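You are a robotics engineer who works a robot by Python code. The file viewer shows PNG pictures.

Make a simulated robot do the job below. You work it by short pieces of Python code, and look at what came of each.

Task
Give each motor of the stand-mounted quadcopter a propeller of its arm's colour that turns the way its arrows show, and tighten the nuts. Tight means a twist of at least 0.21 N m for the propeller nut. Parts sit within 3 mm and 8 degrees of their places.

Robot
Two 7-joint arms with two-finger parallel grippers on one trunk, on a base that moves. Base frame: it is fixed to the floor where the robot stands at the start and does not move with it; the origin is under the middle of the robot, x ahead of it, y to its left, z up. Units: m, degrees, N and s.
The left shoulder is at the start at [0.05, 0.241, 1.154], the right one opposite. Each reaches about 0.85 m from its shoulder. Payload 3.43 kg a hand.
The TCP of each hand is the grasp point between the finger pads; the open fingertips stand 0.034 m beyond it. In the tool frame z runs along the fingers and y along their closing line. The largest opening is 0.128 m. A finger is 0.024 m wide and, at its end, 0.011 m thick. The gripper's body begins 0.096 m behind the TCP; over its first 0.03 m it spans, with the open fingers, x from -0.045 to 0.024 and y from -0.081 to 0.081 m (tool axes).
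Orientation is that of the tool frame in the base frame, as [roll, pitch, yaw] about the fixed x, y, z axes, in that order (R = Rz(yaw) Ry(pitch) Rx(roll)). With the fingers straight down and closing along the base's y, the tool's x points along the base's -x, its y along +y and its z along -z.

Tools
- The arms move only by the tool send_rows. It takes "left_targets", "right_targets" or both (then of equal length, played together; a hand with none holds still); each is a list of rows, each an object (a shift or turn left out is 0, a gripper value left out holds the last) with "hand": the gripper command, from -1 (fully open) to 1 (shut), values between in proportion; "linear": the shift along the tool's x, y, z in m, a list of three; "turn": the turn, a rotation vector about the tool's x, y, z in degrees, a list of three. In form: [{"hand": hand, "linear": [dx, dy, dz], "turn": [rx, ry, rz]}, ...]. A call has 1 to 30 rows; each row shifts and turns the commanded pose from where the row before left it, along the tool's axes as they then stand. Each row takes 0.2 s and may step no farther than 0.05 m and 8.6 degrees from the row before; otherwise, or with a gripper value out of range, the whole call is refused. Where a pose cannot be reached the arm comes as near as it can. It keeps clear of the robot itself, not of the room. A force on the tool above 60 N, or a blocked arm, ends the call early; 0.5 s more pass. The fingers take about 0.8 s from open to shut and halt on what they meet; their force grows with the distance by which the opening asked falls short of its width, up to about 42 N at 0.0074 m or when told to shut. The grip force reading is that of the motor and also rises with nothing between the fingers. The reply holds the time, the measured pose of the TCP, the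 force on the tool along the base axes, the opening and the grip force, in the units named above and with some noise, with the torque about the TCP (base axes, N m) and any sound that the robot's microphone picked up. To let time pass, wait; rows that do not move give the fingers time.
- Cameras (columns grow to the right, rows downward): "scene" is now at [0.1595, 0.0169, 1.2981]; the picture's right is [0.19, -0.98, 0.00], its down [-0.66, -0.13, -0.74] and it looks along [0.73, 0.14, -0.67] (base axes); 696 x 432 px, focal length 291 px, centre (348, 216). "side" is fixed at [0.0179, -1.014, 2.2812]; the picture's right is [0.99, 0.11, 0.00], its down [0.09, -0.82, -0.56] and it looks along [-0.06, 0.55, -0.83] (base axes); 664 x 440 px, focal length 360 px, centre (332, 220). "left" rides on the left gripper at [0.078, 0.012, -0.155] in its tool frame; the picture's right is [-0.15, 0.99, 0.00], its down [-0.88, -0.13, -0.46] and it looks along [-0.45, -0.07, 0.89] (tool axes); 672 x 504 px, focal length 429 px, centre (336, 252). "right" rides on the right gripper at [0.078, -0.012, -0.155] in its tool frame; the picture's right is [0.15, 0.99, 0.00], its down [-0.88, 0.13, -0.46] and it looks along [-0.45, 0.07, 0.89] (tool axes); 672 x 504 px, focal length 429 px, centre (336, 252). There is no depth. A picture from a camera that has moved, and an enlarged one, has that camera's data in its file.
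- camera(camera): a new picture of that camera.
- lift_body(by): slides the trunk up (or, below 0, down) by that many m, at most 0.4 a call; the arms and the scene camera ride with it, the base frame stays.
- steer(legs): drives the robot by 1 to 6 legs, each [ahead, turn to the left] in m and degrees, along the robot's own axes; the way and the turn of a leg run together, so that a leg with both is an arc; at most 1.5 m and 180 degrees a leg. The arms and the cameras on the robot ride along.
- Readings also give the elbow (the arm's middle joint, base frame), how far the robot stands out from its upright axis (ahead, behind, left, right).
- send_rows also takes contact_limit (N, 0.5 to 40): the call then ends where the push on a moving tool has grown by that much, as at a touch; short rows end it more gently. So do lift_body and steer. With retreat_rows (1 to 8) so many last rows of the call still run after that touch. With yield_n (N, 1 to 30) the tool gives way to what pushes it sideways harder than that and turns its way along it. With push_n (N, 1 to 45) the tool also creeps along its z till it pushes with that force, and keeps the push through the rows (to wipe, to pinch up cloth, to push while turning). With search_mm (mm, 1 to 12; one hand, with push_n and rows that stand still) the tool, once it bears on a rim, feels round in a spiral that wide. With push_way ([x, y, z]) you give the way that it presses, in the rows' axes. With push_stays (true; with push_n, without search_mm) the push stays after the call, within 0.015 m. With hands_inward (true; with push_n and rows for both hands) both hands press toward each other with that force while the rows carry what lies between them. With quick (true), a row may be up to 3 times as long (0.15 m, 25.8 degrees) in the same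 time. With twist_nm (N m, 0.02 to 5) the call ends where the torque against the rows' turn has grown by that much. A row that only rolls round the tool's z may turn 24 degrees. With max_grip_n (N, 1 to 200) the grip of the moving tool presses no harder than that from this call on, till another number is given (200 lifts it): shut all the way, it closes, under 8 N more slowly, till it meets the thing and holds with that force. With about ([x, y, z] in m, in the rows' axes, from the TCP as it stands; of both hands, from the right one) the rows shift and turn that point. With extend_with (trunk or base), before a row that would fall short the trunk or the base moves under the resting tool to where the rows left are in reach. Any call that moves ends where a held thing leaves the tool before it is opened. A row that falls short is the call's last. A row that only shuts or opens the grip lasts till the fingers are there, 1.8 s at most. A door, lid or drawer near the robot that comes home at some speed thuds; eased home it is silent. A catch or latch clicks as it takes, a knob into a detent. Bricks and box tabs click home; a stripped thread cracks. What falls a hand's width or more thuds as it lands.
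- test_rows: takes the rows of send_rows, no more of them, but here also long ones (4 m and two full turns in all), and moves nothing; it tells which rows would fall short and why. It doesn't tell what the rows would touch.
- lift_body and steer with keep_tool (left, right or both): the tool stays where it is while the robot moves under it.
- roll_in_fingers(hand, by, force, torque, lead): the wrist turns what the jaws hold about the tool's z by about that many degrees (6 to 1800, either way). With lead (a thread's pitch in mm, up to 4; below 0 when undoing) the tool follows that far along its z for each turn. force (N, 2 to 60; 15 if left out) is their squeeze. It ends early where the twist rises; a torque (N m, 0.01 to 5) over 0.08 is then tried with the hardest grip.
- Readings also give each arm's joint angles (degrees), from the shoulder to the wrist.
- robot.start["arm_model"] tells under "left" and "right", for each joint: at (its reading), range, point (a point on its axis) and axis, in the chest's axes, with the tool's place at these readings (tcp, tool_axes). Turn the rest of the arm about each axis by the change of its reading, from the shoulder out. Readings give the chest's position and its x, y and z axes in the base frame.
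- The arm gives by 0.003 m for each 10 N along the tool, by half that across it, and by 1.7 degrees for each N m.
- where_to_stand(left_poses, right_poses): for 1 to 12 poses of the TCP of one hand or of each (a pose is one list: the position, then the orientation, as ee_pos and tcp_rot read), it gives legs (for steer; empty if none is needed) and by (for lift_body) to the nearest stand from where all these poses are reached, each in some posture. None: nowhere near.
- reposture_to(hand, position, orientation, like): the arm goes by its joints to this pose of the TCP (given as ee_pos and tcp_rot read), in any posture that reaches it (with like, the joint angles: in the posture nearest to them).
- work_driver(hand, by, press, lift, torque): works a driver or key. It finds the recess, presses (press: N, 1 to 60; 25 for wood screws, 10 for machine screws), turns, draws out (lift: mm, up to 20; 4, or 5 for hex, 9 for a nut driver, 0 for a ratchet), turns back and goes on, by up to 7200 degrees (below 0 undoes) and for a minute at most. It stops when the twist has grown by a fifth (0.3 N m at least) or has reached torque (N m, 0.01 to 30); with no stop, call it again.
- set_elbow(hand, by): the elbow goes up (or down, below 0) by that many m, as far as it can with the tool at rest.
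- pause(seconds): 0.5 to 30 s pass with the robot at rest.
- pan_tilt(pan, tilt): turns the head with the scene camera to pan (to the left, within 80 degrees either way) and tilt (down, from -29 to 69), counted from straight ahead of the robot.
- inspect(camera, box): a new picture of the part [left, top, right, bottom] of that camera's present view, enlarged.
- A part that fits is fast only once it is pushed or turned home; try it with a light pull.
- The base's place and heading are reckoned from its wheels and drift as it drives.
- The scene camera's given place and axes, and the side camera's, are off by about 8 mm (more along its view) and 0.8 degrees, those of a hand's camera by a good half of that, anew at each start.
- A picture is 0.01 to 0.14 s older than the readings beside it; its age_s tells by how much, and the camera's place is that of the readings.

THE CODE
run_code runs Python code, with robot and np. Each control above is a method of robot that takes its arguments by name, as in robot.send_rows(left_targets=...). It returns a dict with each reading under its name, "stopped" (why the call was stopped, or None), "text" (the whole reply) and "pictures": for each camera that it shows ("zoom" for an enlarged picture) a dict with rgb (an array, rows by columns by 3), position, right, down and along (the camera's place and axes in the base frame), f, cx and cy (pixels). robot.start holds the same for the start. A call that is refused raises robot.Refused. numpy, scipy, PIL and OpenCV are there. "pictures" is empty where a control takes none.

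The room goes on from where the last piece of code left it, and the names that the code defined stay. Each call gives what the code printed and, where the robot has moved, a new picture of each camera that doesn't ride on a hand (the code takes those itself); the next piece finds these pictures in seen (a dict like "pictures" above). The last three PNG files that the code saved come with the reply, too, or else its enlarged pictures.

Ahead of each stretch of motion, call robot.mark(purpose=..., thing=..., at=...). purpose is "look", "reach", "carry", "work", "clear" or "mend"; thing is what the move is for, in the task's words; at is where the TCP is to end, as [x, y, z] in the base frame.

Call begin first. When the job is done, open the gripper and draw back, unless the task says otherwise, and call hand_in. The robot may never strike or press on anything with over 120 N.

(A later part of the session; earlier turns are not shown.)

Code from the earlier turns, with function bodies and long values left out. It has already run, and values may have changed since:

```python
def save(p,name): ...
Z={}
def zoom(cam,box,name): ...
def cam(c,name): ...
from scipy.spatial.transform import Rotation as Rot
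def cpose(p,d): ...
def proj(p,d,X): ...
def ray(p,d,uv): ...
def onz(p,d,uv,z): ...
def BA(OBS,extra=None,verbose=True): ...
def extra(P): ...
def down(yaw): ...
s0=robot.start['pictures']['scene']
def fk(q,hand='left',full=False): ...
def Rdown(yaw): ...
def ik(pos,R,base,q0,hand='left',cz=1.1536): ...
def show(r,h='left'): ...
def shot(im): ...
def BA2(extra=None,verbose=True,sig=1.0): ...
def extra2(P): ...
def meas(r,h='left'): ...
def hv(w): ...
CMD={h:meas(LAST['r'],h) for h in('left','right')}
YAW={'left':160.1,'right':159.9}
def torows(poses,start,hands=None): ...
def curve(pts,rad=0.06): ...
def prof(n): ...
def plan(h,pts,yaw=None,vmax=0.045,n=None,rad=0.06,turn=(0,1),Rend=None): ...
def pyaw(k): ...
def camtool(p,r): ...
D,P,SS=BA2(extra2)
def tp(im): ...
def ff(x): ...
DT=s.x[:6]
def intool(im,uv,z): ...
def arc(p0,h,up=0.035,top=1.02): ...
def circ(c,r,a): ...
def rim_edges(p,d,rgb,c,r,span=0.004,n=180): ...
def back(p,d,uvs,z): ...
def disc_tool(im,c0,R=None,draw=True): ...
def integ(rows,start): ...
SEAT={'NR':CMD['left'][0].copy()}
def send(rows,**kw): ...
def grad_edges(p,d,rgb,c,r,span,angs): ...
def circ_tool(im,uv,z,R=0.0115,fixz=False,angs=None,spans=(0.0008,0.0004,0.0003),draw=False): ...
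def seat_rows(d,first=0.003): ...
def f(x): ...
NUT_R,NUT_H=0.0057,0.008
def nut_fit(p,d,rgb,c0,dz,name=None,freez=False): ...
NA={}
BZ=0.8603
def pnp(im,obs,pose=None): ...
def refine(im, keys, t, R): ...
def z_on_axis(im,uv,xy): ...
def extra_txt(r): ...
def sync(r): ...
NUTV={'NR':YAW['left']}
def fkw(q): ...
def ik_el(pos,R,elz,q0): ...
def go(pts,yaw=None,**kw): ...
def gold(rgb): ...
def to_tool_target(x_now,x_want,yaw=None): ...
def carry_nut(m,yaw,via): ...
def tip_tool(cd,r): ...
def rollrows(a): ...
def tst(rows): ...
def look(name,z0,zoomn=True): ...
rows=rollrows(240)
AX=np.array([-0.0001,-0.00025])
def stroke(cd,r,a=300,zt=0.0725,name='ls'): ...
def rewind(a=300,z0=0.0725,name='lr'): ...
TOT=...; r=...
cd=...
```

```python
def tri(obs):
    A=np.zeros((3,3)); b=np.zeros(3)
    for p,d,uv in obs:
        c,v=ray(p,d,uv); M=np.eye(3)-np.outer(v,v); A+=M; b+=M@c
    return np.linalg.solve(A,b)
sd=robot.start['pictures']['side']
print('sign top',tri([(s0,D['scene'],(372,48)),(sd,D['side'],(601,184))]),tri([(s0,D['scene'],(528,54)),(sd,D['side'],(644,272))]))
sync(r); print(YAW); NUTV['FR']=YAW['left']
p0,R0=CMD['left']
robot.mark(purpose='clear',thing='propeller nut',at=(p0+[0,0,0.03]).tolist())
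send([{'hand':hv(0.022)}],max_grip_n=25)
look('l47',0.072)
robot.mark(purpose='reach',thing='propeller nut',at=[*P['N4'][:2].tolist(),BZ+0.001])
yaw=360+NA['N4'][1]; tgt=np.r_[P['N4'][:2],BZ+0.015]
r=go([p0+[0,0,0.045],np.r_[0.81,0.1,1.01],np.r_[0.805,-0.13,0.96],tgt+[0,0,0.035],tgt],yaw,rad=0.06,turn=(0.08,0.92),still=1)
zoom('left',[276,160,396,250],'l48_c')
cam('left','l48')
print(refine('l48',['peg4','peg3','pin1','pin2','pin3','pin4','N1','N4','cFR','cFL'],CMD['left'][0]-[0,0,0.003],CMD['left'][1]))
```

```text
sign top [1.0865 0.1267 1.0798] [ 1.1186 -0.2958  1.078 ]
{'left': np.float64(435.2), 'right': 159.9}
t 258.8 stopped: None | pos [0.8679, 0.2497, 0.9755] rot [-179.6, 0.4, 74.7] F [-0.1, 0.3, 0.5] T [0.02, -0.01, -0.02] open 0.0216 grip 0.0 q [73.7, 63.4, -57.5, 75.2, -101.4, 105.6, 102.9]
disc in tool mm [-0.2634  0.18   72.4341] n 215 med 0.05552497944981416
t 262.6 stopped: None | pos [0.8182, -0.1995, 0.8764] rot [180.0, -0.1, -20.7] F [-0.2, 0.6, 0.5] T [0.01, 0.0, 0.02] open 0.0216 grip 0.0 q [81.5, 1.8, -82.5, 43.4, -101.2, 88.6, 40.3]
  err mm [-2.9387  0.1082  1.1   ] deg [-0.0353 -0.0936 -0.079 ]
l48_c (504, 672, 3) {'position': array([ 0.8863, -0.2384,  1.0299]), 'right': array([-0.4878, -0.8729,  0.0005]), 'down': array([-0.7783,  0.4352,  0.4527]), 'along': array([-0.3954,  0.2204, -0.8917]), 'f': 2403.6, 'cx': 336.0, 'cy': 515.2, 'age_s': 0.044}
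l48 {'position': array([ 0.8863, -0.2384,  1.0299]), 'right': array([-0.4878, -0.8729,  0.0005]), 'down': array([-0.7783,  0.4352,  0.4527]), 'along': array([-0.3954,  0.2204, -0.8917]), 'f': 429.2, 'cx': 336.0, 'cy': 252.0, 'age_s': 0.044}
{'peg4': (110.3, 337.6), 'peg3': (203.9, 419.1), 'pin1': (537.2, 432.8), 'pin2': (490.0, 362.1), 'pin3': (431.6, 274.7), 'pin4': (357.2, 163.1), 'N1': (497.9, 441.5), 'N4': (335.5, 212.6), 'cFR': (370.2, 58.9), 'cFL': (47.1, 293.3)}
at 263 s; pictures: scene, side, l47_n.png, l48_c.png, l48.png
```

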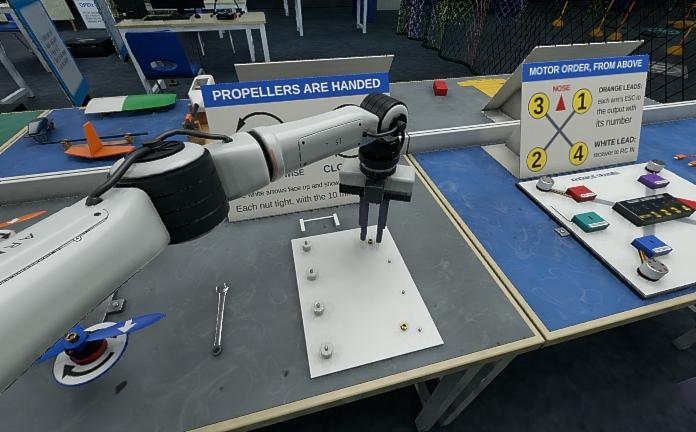

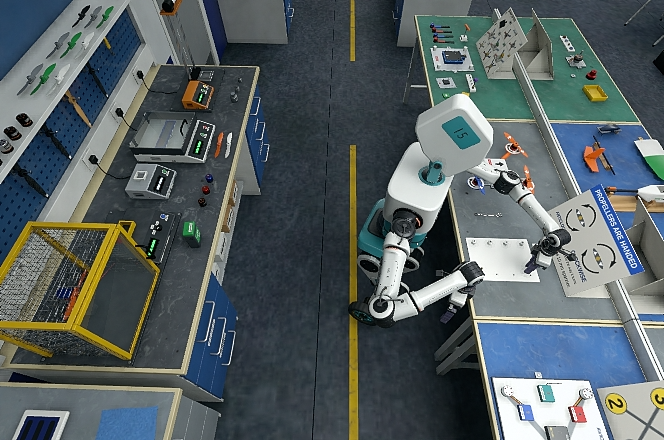

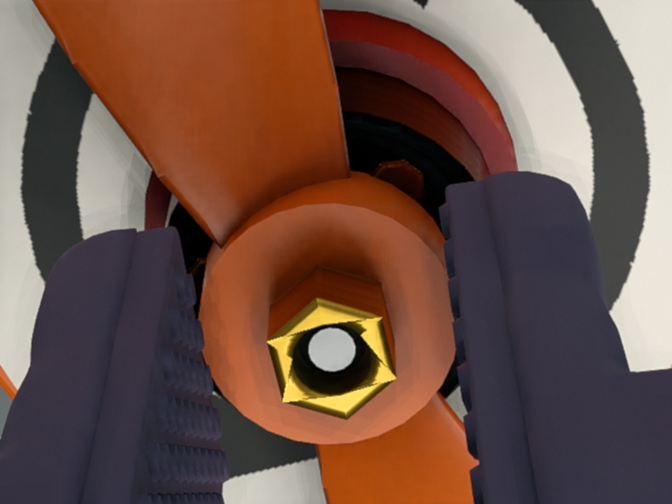

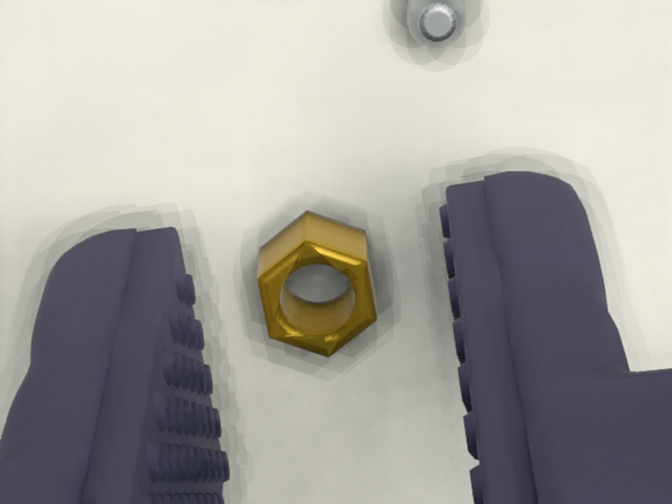

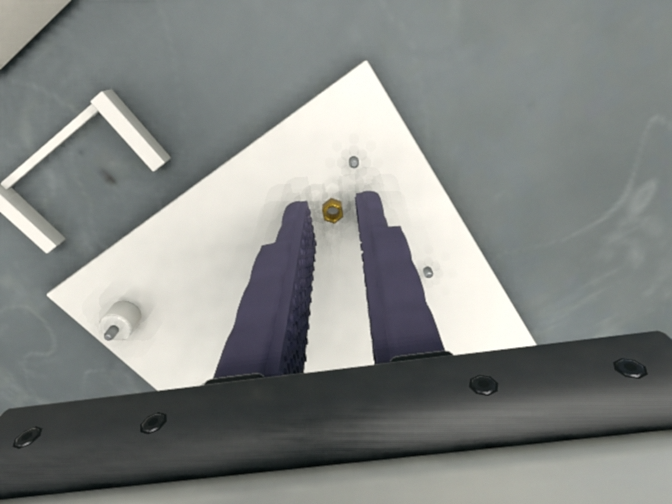

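```python
t,R=pnp('l48',dict(peg4=(108,336),pin3=(429,274),pin4=(354,163.5),N4=(332.5,213.5),cFR=(367,60),cFL=(47,294)),meas(r))
zb=t[2]-P['cFL'][2]; assert 0.048<zb<0.056
n,a=nut_fit(tp('l48_c'),DT,Z['l48_c']['rgb'],np.array([0,0,zb-NUT_H]),NUT_H)
g=to_tool_target(n*[0.8,0.8,1],[0,-0.00025,0.0302],YAW['left']-a)
r=go([g],YAW['left']-a,vmax=0.008)
zoom('left',[276,175,396,265],'l49_c'); cam('left','l49')
n,a=nut_fit(tp('l49_c'),DT,Z['l49_c']['rgb'],np.array([0,0,0.0302]),NUT_H,name='l49_c')
```

```text
pnp offset mm [ 2.9234 -1.5114 -3.0598] [ 0.0511  0.0122 -0.0192] res [ 1.4  1.6 -0.6  0.7  0.2 -0.   0.3 -1.2 -0.4  0.1 -0.9 -1.2] board z in tool 52.97995884512985
nut [-1.0107 -1.5184] vertex angle -1.7 R 5.69 rms 0.56
t 263.3 stopped: None | pos [0.8179, -0.1987, 0.8599] rot [-179.9, -0.2, -19.4] F [-0.7, -0.1, -1.0] T [0.0, -0.01, 0.0] open 0.0216 grip 0.0 q [80.2, 2.0, -81.9, 43.6, -102.5, 88.1, 41.7]
  err mm [-2.8285 -0.277  -0.62  ] deg [ 0.0288 -0.2217 -0.4522]
l49_c (504, 672, 3) {'position': array([ 0.887 , -0.2356,  1.016 ]), 'right': array([-0.4663, -0.8846, -0.0015]), 'down': array([-0.7886,  0.4149,  0.4538]), 'along': array([-0.4009,  0.2128, -0.8911]), 'f': 2403.6, 'cx': 336.0, 'cy': 431.2, 'age_s': 0.047}
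l49 {'position': array([ 0.887 , -0.2356,  1.016 ]), 'right': array([-0.4663, -0.8846, -0.0015]), 'down': array([-0.7886,  0.4149,  0.4538]), 'along': array([-0.4009,  0.2128, -0.8911]), 'f': 429.2, 'cx': 336.0, 'cy': 252.0, 'age_s': 0.047}
nut [0.6234 0.1185] vertex angle -0.3 R 5.7 rms 0.53
at 263 s; pictures: scene, side, l49_c.png, l49.png, l49_c_fit.png
```

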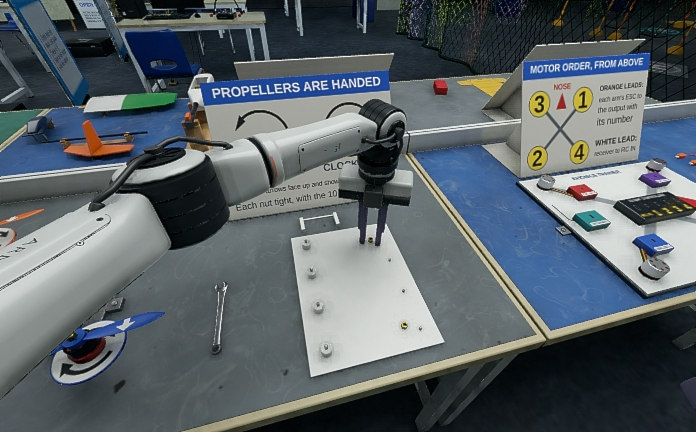

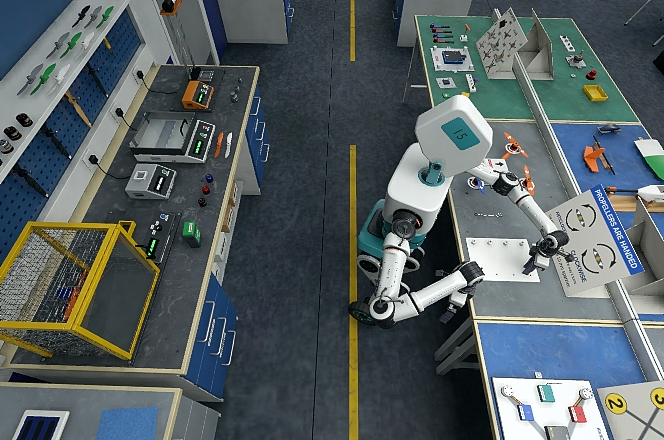

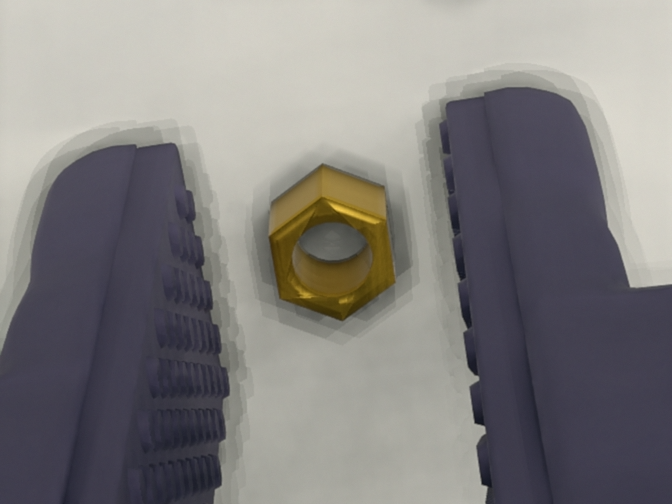

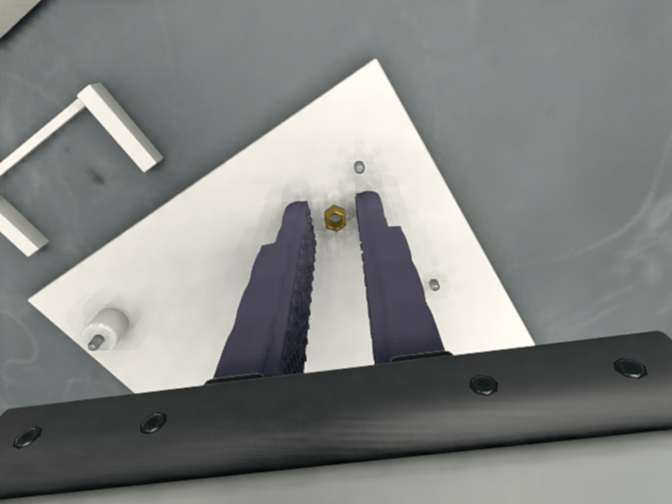

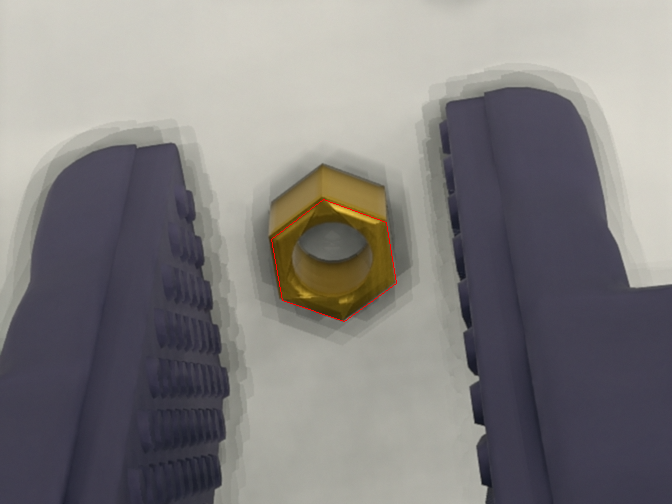

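```python
t,R=pnp('l49',dict(peg4=(93,346),pin3=(435,287),pin4=(359.5,169),N4=(335.5,221),cFR=(376,58),cFL=(27,300)),meas(r))
zb=t[2]-P['cFL'][2]; assert 0.0365<zb<0.0405; NZ=zb-NUT_H
r=send([{'hand':1.0}],max_grip_n=25); assert 0.007<r['left_opening']<0.011
r=carry_nut('FL',523,[np.r_[0.80,-0.05,1.01],np.r_[0.81,0.25,1.025]]); print(r['text'].split('right_elbow')[1][:120])
cd=look('l50',CMD['left'][0][2]-0.9042); save(Z['l50_c'],'l50_c.png')
```

```text
pnp offset mm [ 2.2431 -0.3355 -1.0423] [-0.0443 -0.0167 -0.039 ] res [-0.   2.4 -0.2  0.5  0.  -0.5 -0.3 -0.8  0.   0.3  0.6 -1.9] board z in tool 38.49742058854921
t 264.6 stopped: None | pos [0.8181, -0.1988, 0.8597] rot [-179.9, -0.2, -19.4] F [0.3, 0.8, 0.5] T [-0.01, 0.01, 0.01] open 0.0092 grip 27.2 q [80.2, 2.0, -81.9, 43.5, -102.5, 88.1, 41.7]
t 270.5 stopped: None | pos [0.8455, 0.4973, 0.9906] rot [179.8, 0.4, 162.8] F [0.2, 1.1, -0.7] T [-0.03, -0.02, -0.01] open 0.0094 grip 27.2 q [92.2, 75.7, -76.3, 44.0, -101.2, 101.0, 150.0]
  err mm [-0.6209  0.2969  1.1   ] deg [ 0.0735 -0.4411 -0.1993]
: [0.1518, -0.594, 1.165]
left joints allow a turn about the tool's z of: [320.0, -20.0]
trunk travel left (down, up): [
disc in tool mm [-0.1547  0.5931 86.3346] n 239 med 0.03657795967921401
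at 271 s; pictures: scene, side, l50_n.png, l50_c.png
```

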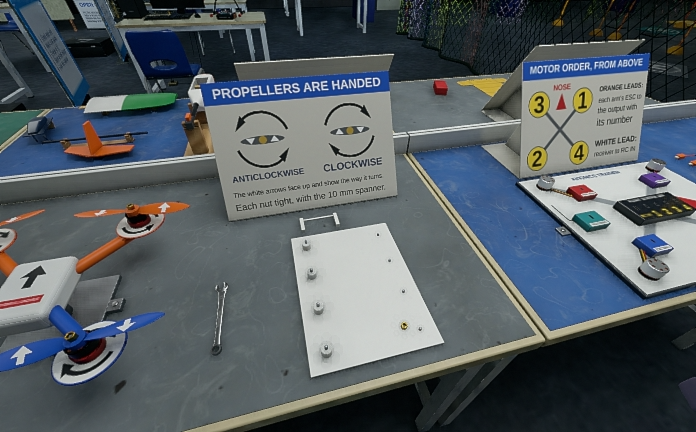

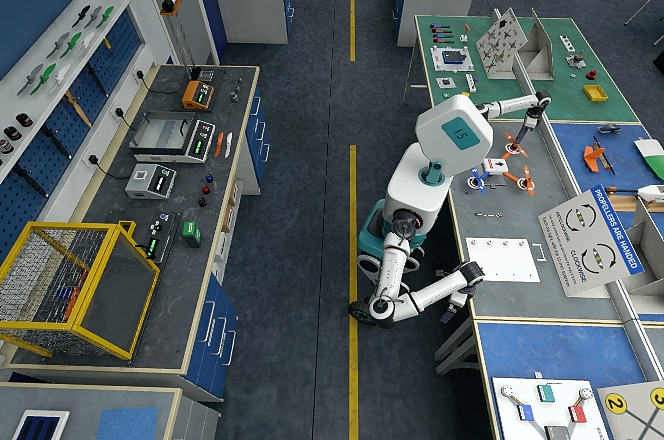

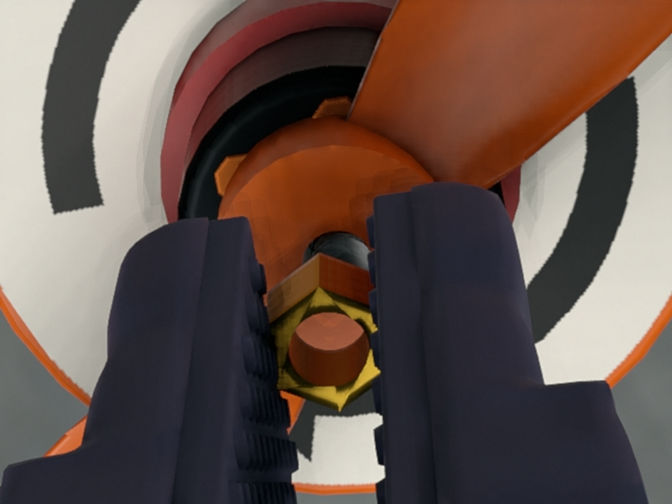

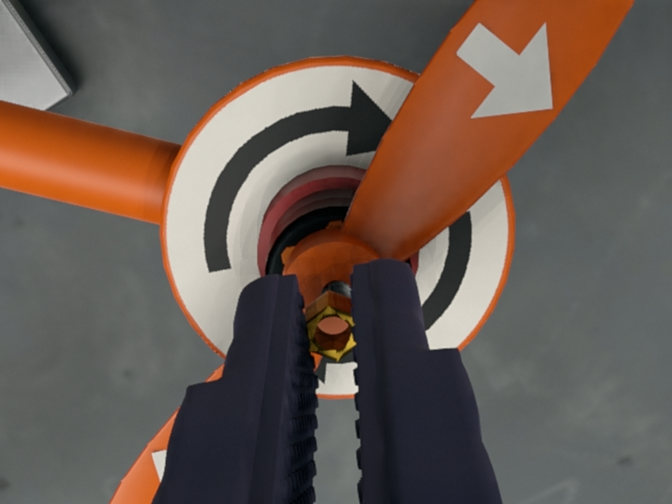

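```python
BIAS=np.array([0.00035,0.0001,0])
def set_down(r,cd,nut,name,lev=0.6):
    tp_=tip_tool(cd,r); print('nut',nut*1000,'tip',tp_*1000)
    e=Rot.from_matrix(meas(r)[1]@CMD['left'][1].T).as_rotvec()*[lev,lev,0]
    CMD['left']=(CMD['left'][0],Rot.from_rotvec(e).as_matrix()@CMD['left'][1])
    want=nut+BIAS; d=(tp_-want)*0.75
    g=to_tool_target([want[0]+d[0],want[1]+d[1],tp_[2]],[want[0],want[1],nut[2]+NUT_H+0.0015])
    r=go([g],vmax=0.004)
    cd=look(name+'a',0.080,zoomn=False); d=tip_tool(cd,r)-want; print('left over',d*1000)
    assert np.hypot(*d[:2])<0.002
    n=int(np.ceil((d[2]-NUT_H+0.0033)/0.001))
    r=send([{'linear':[0.6*d[0],0.6*d[1],0.001]}]+[{'linear':[0,0,0.001]}]*(n-1),contact_limit=3)
    cd=look(name+'b',0.077); print('on tip',(tip_tool(cd,r)-want)*1000)
    return r,cd
nut=intool('l50_n',(329,349),NZ-0.0002)
r,cd=set_down(r,cd,nut,'l51')
```

```text
nut [ 0.2812 -0.3227 30.2974] tip [-0.436   0.7337 46.0358]
t 271.4 stopped: None | pos [0.8469, 0.4958, 0.9831] rot [179.9, -0.2, 162.5] F [-0.4, -0.3, 0.6] T [0.0, 0.02, 0.0] open 0.0094 grip 26.5 q [91.4, 74.9, -76.5, 42.7, -101.0, 100.4, 149.4]
  err mm [-0.4087 -1.6905 -0.1639] deg [ 0.1548  0.1614 -0.5002]
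disc in tool mm [ 0.7086  0.1864 79.4049] n 236 med 0.02141857146998813
left over [0.2181 0.4795 8.8078]
t 272.5 stopped: None | pos [0.8468, 0.4977, 0.9804] rot [179.9, -0.2, 162.6] F [-0.6, 0.4, 2.4] T [0.01, 0.02, 0.02] open 0.0094 grip 26.7 q [90.9, 74.7, -76.6, 42.4, -100.7, 99.9, 149.3]
disc in tool mm [ 1.1465 -0.3674 76.1003] n 235 med 0.02280776603957868
on tip [ 0.6559 -0.0743  5.5032]
at 273 s; pictures: scene, side, l51b_n.png
```

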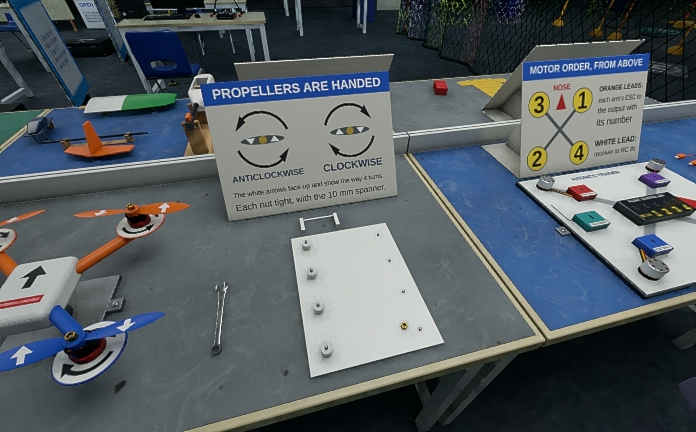

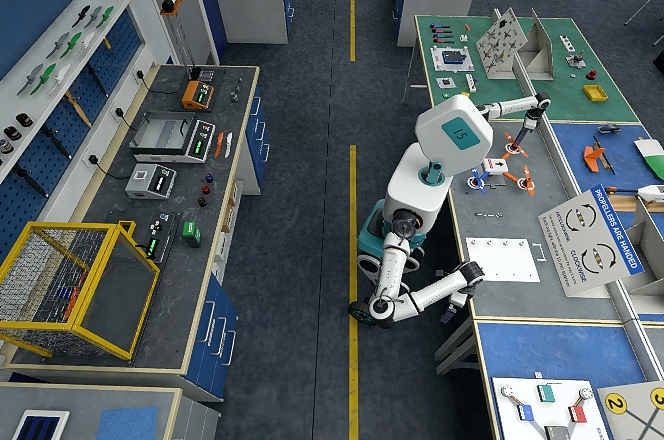

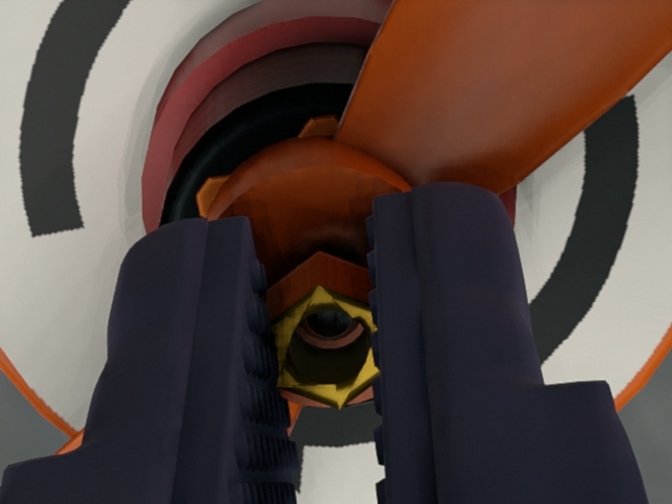

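```python
def start_thread(cd,name,a=300):
    robot.mark(purpose='work',thing='propeller nut',at=CMD['left'][0].tolist())
    rows=rollrows(a); tst(rows+rollrows(-300)); y0=YAW['left']
    r=send(rows,push_n=4,twist_nm=0.15,about=[0.7*float(cd[0]),0,0.034]); assert not r['stopped']
    YAW['left']=y0-a; sync(r)
    c1=look(name+'a',0.075,zoomn=False); print('sank',(cd[2]-c1[2])*1000)
    assert cd[2]-c1[2]>0.0003
    r=send([{'hand':hv(0.019)},{'linear':[0,0,-0.0004]}]+rollrows(-300)); YAW['left']+=300
    return r,look(name+'b',0.073)
r,cd=start_thread(cd,'l52'); TOT=300
r,dn=stroke(cd,r); TOT+=dn
if not r['stopped']: r,cd=rewind(name='l53')
```

```text
t 276.1 stopped: None | pos [0.8474, 0.4996, 0.9787] rot [179.9, 0.2, -137.6] F [-1.2, 2.9, 2.6] T [-0.02, -0.01, 0.01] open 0.0094 grip 27.1 q [89.3, 75.0, -74.3, 42.7, -101.5, 99.9, -150.9]
disc in tool mm [ 1.4004 -0.1913 75.3936] n 209 med 0.02845070398228844
sank 0.7067156318428108
t 280.1 stopped: None | pos [0.848, 0.4994, 0.9781] rot [179.8, -0.2, 162.9] F [0.2, 0.1, -0.1] T [0.01, -0.03, 0.02] open 0.0192 grip 0.1 q [81.3, 74.1, -61.8, 42.6, -106.7, 101.5, 149.0]
disc in tool mm [ 1.1505 -1.1617 74.3932] n 241 med 0.02150580996463508
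t 284.6 stopped: None | pos [0.8474, 0.499, 0.9758] rot [179.9, 0.1, -137.7] F [0.0, 2.3, 0.4] T [0.04, 0.01, 0.04] open 0.0095 grip 18.4 q [82.8, 75.0, -65.6, 43.5, -104.2, 100.4, -151.0]
rolled 300
t 288.4 stopped: None | pos [0.8477, 0.496, 0.9764] rot [180.0, 0.1, 163.0] F [0.6, 0.5, 0.0] T [0.04, 0.01, 0.0] open 0.0193 grip 0.1 q [77.6, 74.4, -57.0, 43.8, -107.8, 101.8, 149.4]
disc in tool mm [ 0.5731  0.235  73.1032] n 234 med 0.027442680193077995
at 288 s; pictures: scene, side, l52b_n.png, l53_n.png
```

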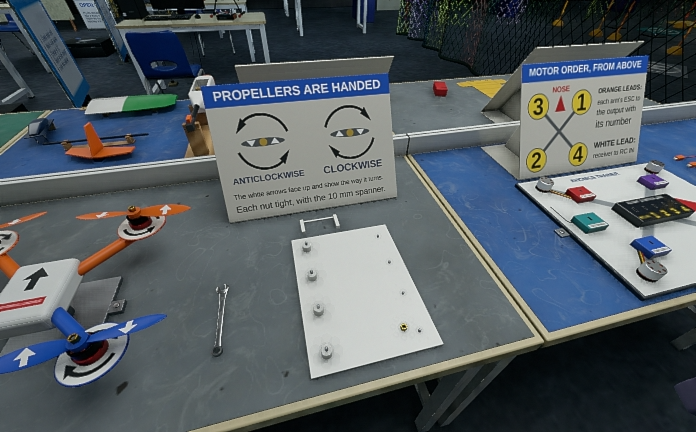

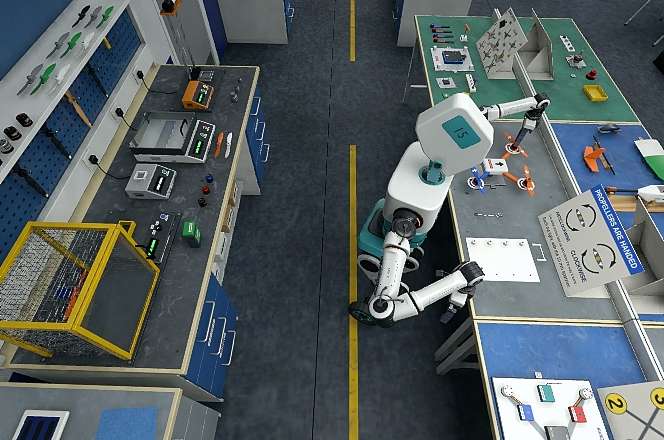

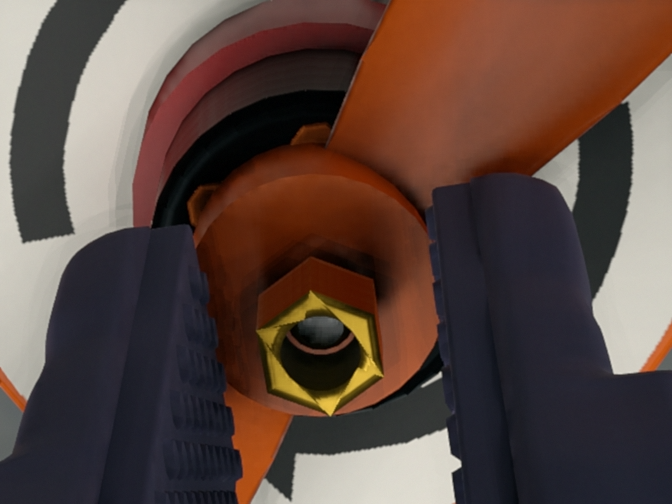

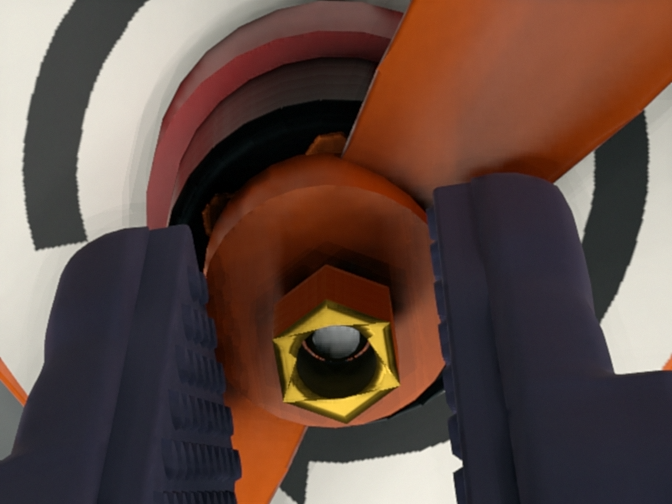

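```python
def run_down(r,cd,TOT,name):
    for i in range(5):
        r,dn=stroke(cd,r); TOT+=dn
        if r['stopped']: break
        r,cd=rewind(name=name+'_%d'%i)
    print('total',TOT)
    if r['stopped']: cd=look(name+'_end',0.072)
    return r,cd,TOT
r,cd,TOT=run_down(r,cd,TOT,'l54')
```

```text
t 293.4 stopped: None | pos [0.846, 0.4971, 0.9755] rot [180.0, -0.1, -137.3] F [-1.7, -1.5, -1.7] T [0.0, -0.03, -0.02] open 0.0092 grip 17.0 q [82.0, 75.1, -64.5, 43.7, -104.4, 100.7, -150.5]
rolled 300
t 297.6 stopped: None | pos [0.8462, 0.498, 0.9766] rot [179.9, -0.1, 162.8] F [-0.6, 0.1, 0.3] T [0.0, -0.01, -0.01] open 0.0192 grip 0.1 q [77.9, 74.5, -58.3, 43.6, -107.1, 101.3, 149.2]
disc in tool mm [ 0.157  -0.7028 72.4424] n 235 med 0.024936370262282348
t 302.5 stopped: None | pos [0.8457, 0.4967, 0.9755] rot [179.9, 0.0, -137.3] F [-1.5, -0.9, -2.2] T [-0.01, 0.04, 0.01] open 0.0092 grip 19.0 q [80.5, 75.3, -63.2, 44.3, -104.6, 100.4, -150.3]
rolled 300
t 307.1 stopped: None | pos [0.8471, 0.4972, 0.9771] rot [-180.0, 0.1, 162.6] F [0.2, 0.2, -0.5] T [0.01, 0.0, 0.02] open 0.0194 grip 0.0 q [76.8, 74.6, -56.4, 44.0, -107.7, 101.7, 149.2]
disc in tool mm [-0.2245  0.3057 72.6406] n 232 med 0.03089268886052876
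t 311.5 stopped: None | pos [0.8458, 0.499, 0.976] rot [-179.9, -0.1, -137.4] F [-1.2, -2.4, -0.1] T [-0.07, 0.04, 0.01] open 0.0094 grip 19.3 q [80.5, 74.9, -62.6, 43.4, -105.0, 100.7, -150.9]
rolled 300
t 315.2 stopped: None | pos [0.8458, 0.4983, 0.9764] rot [179.7, 0.1, 163.0] F [-0.4, -0.3, 1.1] T [0.0, 0.01, -0.01] open 0.0192 grip 0.0 q [72.4, 73.6, -48.3, 44.0, -111.8, 103.0, 148.8]
disc in tool mm [-0.2213 -1.1047 72.4347] n 235 med 0.031610181662748704
t 319.6 stopped: stopped in row 16 (left hand): the torque grew by the amount asked; the commanded pose is now the measured one | pos [0.846, 0.4983, 0.9759] rot [-179.8, 0.2, -122.7] F [0.4, -0.2, -0.3] T [0.03, 0.04, 0.1] open 0.0094 grip 20.0 q [77.7, 74.7, -57.9, 43.7, -107.0, 101.1, -136.4]
rolled 285
total 1784.7
disc in tool mm [ 0.6592  0.0473 72.1446] n 222 med 0.029179867493213385
at 320 s; pictures: scene, side, l54_1_n.png, l54_2_n.png, l54_end_n.png
```

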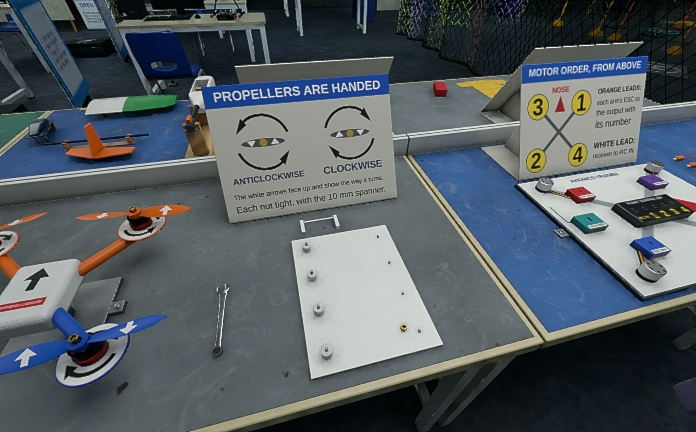

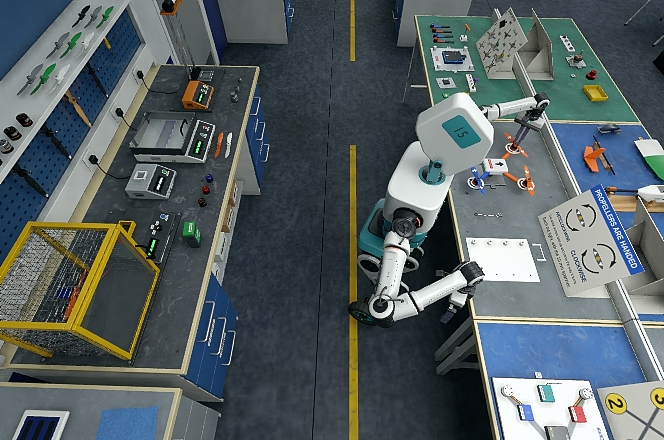

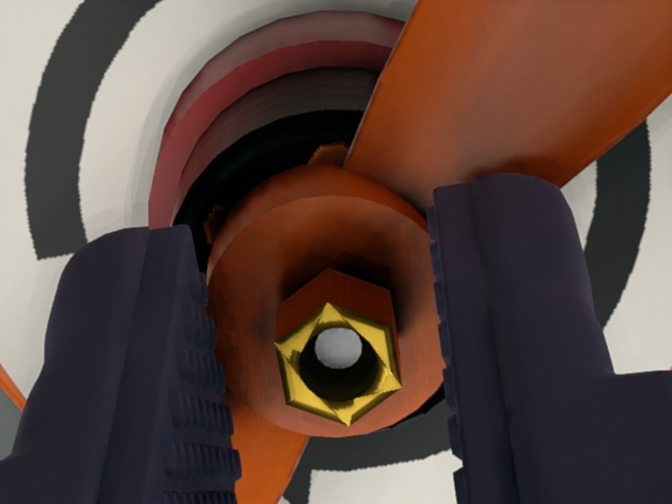

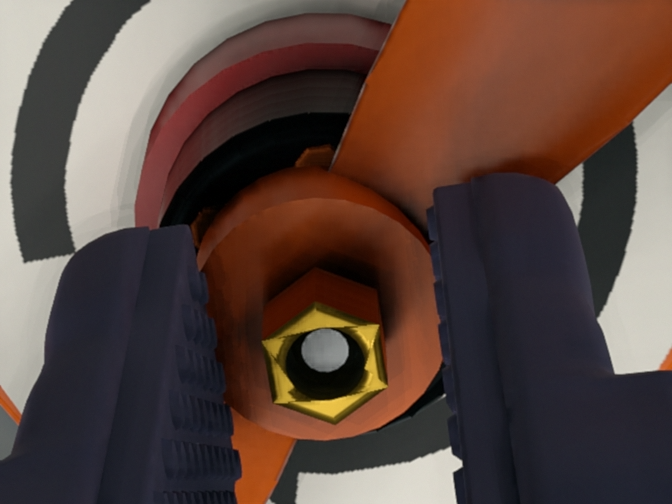

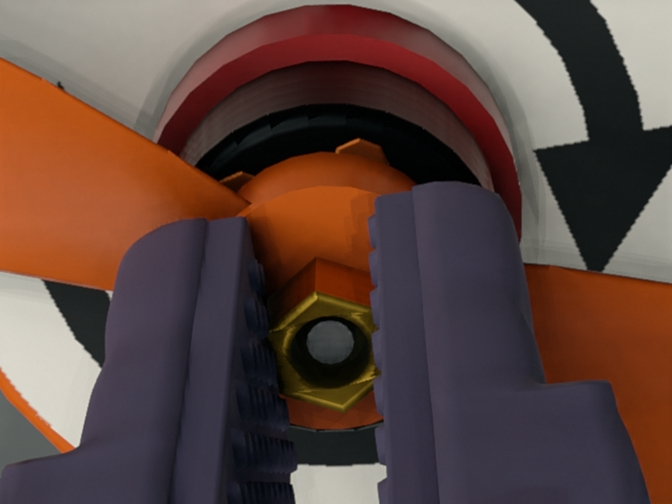

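```python
sync(r); print(YAW); NUTV['FL']=YAW['left']
p0,R0=CMD['left']
robot.mark(purpose='clear',thing='propeller nut',at=(p0+[0,0,0.03]).tolist())
send([{'hand':hv(0.022)}],max_grip_n=25)
look('l55',0.072)
robot.mark(purpose='reach',thing='propeller nut',at=[*P['N1'][:2].tolist(),BZ+0.001])
yaw=240+NA['N1'][1]; tgt=np.r_[P['N1'][:2],BZ+0.015]
r=go([p0+[0,0,0.045],np.r_[0.70,0.05,1.01],np.r_[0.635,-0.17,0.95],tgt+[0,0,0.035],tgt],yaw,rad=0.06,turn=(0.08,0.92),still=1)
zoom('left',[276,160,396,250],'l56_c')
cam('left','l56')
print(refine('l56',['pin1','pin2','pin3','pin4','N1','cNR'],CMD['left'][0]-[0,0,0.003],CMD['left'][1]))
```

```text
{'left': np.float64(237.3), 'right': 159.9}
t 320.4 stopped: None | pos [0.8462, 0.4981, 0.9759] rot [-179.8, 0.2, -122.7] F [1.0, 0.1, 0.0] T [0.01, 0.0, -0.02] open 0.0226 grip 0.1 q [77.7, 74.6, -57.9, 43.7, -107.0, 101.2, -136.4]
disc in tool mm [ 0.5432  0.3048 72.2375] n 236 med 0.029246032415500972
t 325.2 stopped: None | pos [0.6207, -0.2137, 0.8749] rot [179.9, -0.4, -113.3] F [0.4, -0.4, 0.2] T [-0.01, 0.02, 0.05] open 0.0226 grip 0.1 q [80.8, 8.0, -88.4, 90.5, -99.0, 90.2, -11.0]
  err mm [-0.3321  0.1996 -0.4   ] deg [-0.3275  0.2504  0.1259]
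l56_c (504, 672, 3) {'position': array([ 0.5803, -0.2796,  1.0295]), 'right': array([-0.8508,  0.5255, -0.0005]), 'down': array([0.469 , 0.7599, 0.45  ]), 'along': array([ 0.2369,  0.3827, -0.893 ]), 'f': 2403.6, 'cx': 336.0, 'cy': 515.2, 'age_s': 0.034}
l56 {'position': array([ 0.5803, -0.2796,  1.0295]), 'right': array([-0.8508,  0.5255, -0.0005]), 'down': array([0.469 , 0.7599, 0.45  ]), 'along': array([ 0.2369,  0.3827, -0.893 ]), 'f': 429.2, 'cx': 336.0, 'cy': 252.0, 'age_s': 0.034}
{'pin1': (321.8, 159.3), 'pin2': (209.9, 243.8), 'pin3': (116.2, 314.7), 'pin4': (36.5, 374.8), 'N1': (335.5, 212.5), 'cNR': (333.2, 64.7)}
at 325 s; pictures: scene, side, l55_n.png, l56_c.png, l56.png
```

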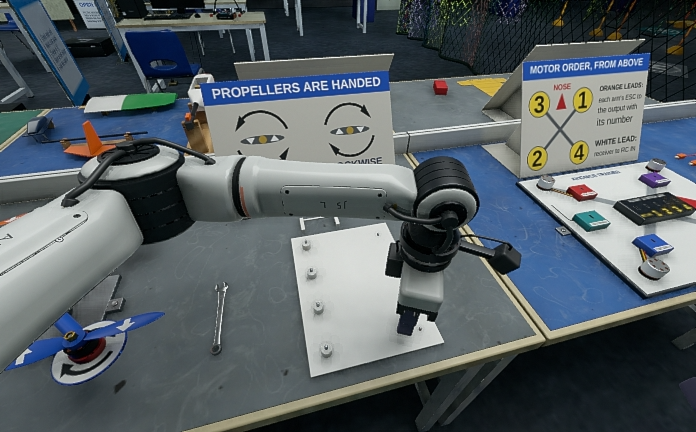

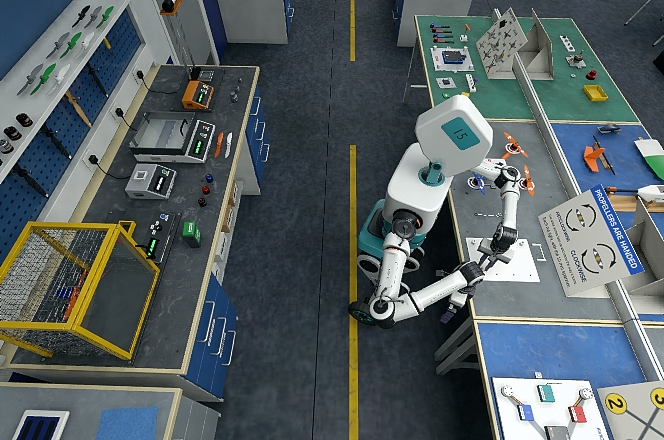

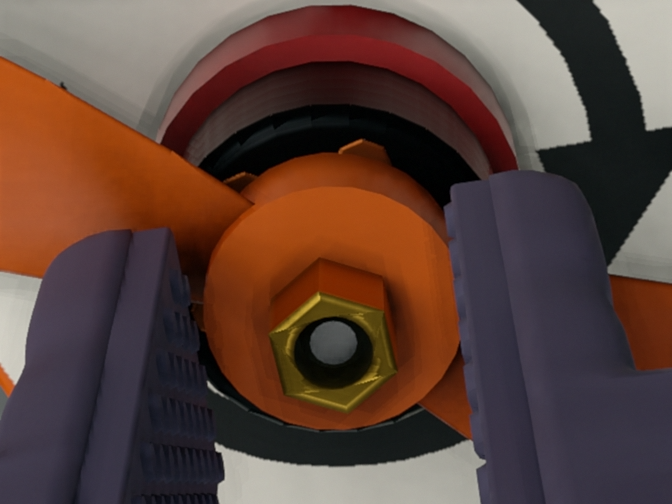

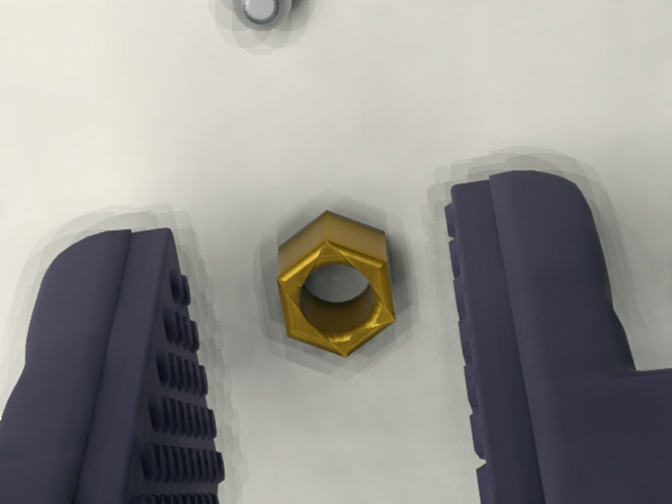

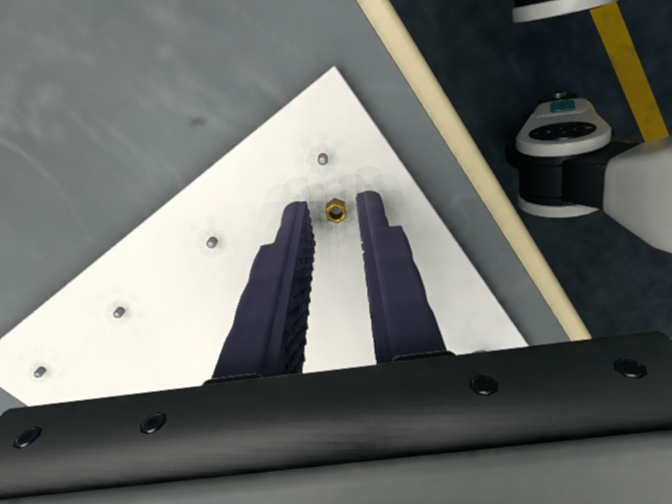

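```python
t,R=pnp('l56',dict(pin1=(322.5,160.5),pin2=(211,244),pin3=(118,314),pin4=(38,374),N1=(336,213.5),cNR=(334,66)),meas(r))
zb=t[2]-P['cFL'][2]; assert 0.048<zb<0.056
n,a=nut_fit(tp('l56_c'),DT,Z['l56_c']['rgb'],np.array([0,0,zb-NUT_H]),NUT_H)
g=to_tool_target(n*[0.7,0.7,1],[0,-0.00025,0.0302],YAW['left']-a)
r=go([g],YAW['left']-a,vmax=0.008)
zoom('left',[276,175,396,265],'l57_c'); cam('left','l57')
n,a=nut_fit(tp('l57_c'),DT,Z['l57_c']['rgb'],np.array([0,0,0.0302]),NUT_H,name='l57_c')
```

```text
pnp offset mm [ 0.2948 -1.1379 -1.0712] [ 0.0856 -0.043   0.0395] res [ 0.  -0.6  0.3 -0.2 -0.4  0.4 -0.2  0.2  0.  -0.8  0.1  1. ] board z in tool 53.46851898940474
nut [-1.4719  0.1638] vertex angle -0.2 R 5.73 rms 0.41
t 326.0 stopped: None | pos [0.6199, -0.2131, 0.8612] rot [-180.0, -0.4, -113.3] F [0.5, -0.2, 0.0] T [0.02, 0.0, 0.0] open 0.0226 grip 0.0 q [79.8, 8.1, -88.8, 90.3, -100.1, 89.5, -11.3]
  err mm [-1.2068 -0.2901  1.1685] deg [-0.3674  0.1581 -0.0413]
l57_c (504, 672, 3) {'position': array([ 0.5795, -0.2795,  1.0164]), 'right': array([-0.8506,  0.5258,  0.0003]), 'down': array([0.4693, 0.7589, 0.4515]), 'along': array([ 0.2372,  0.3842, -0.8923]), 'f': 2403.6, 'cx': 336.0, 'cy': 431.2, 'age_s': 0.038}
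l57 {'position': array([ 0.5795, -0.2795,  1.0164]), 'right': array([-0.8506,  0.5258,  0.0003]), 'down': array([0.4693, 0.7589, 0.4515]), 'along': array([ 0.2372,  0.3842, -0.8923]), 'f': 429.2, 'cx': 336.0, 'cy': 252.0, 'age_s': 0.038}
nut [-0.2715  0.3204] vertex angle -0.4 R 5.7 rms 0.43
at 326 s; pictures: scene, side, l57_c.png, l57.png, l57_c_fit.png
```

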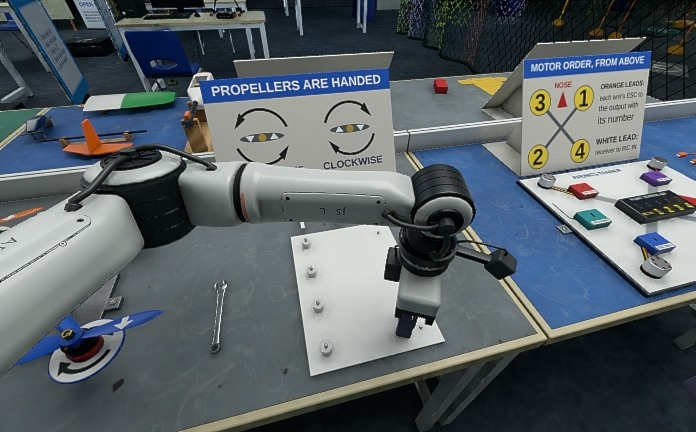

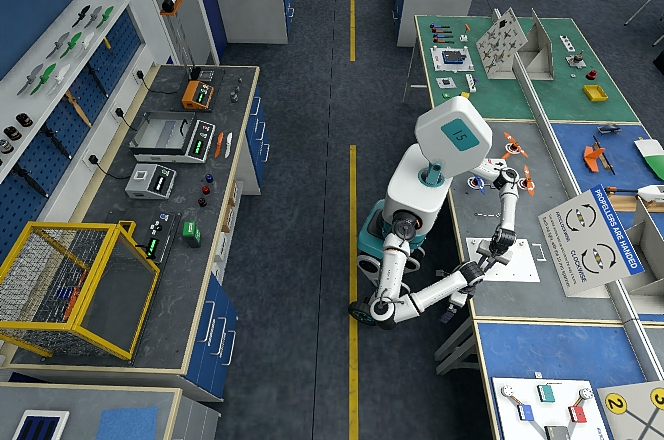

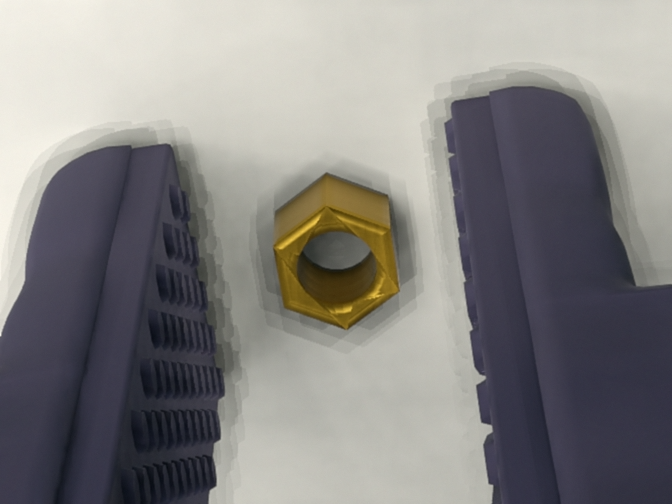

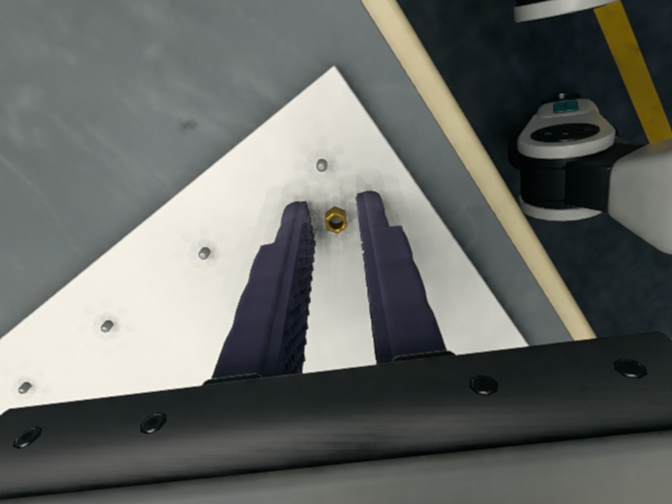

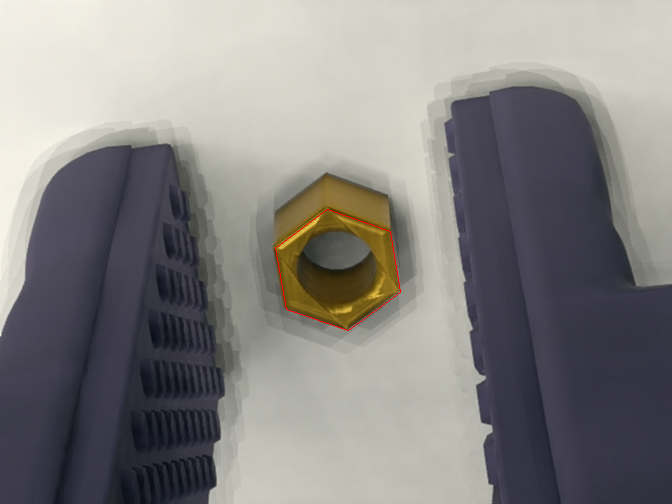

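```python
t,R=pnp('l57',dict(pin1=(321.5,166),pin2=(204,255),pin3=(106,328),pin4=(23,389.5),N1=(336,222.5),cNR=(334,66)),meas(r))
zb=t[2]-P['cFL'][2]; assert 0.0365<zb<0.0405; NZ=zb-NUT_H
r=send([{'hand':1.0}],max_grip_n=25); assert 0.007<r['left_opening']<0.011
p0,R0=CMD['left']; h=np.r_[SEAT['NL'][:2],0.9895]
robot.mark(purpose='carry',thing='propeller nut',at=[*h[:2].tolist(),0.981])
f_,L_=curve([p0,p0+[0,0,0.06],np.r_[0.67,-0.03,1.0],np.r_[0.69,0.25,1.015],np.r_[h[:2],1.018],h],0.07)
y0=YAW['left']; y1=y0+238; us=prof(30); ws=np.cumsum(np.r_[0.5,0.85,np.ones(26),0.85,0.5]); ws/=ws[-1]
poses=[(f_(u),Rdown(y0+(y1-y0)*w)) for u,w in zip(us,ws)]
rows=torows(poses,CMD['left']); print(max(np.linalg.norm(q['turn']) for q in rows),max(np.linalg.norm(q['linear']) for q in rows))
tst(rows)
r=send(rows); YAW['left']=y1; print(r['text'].split('right_elbow')[1][:120], (meas(r)[0]-h)*1000)
cd=look('l58',CMD['left'][0][2]-0.9042); save(Z['l58_c'],'l58_c.png')
```

```text
pnp offset mm [ 1.5712 -0.9421 -1.7704] [ 0.0579 -0.027   0.0919] res [ 0.3  0.2 -0.3 -0.7 -0.2 -0.1  0.   0.5  0.2 -0.6 -0.1  0.5] board z in tool 39.069320982044964
t 327.2 stopped: None | pos [0.6198, -0.2131, 0.8612] rot [-180.0, -0.4, -113.3] F [0.2, -0.4, 1.3] T [0.02, 0.03, -0.03] open 0.0092 grip 26.8 q [79.7, 8.1, -88.8, 90.3, -100.1, 89.5, -11.3]
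8.292682926829325 0.029239830661794874
t 333.6 stopped: None | pos [0.5978, 0.4759, 0.9884] rot [179.9, 0.2, 124.4] F [0.6, -0.2, -0.2] T [0.04, 0.03, -0.03] open 0.0091 grip 26.7 q [73.8, 128.6, -71.9, 108.1, -78.6, 91.8, 125.6]
: [0.1579, -0.5919, 1.1534]
left joints allow a turn about the tool's z of: [300.0, -50.0]
trunk travel left (down, up): [ 1.2693 -0.5511 -1.1   ]
disc in tool mm [ 1.0643 -0.544  85.1155] n 238 med 0.04090560493957493
at 334 s; pictures: scene, side, l58_n.png, l58_c.png
```

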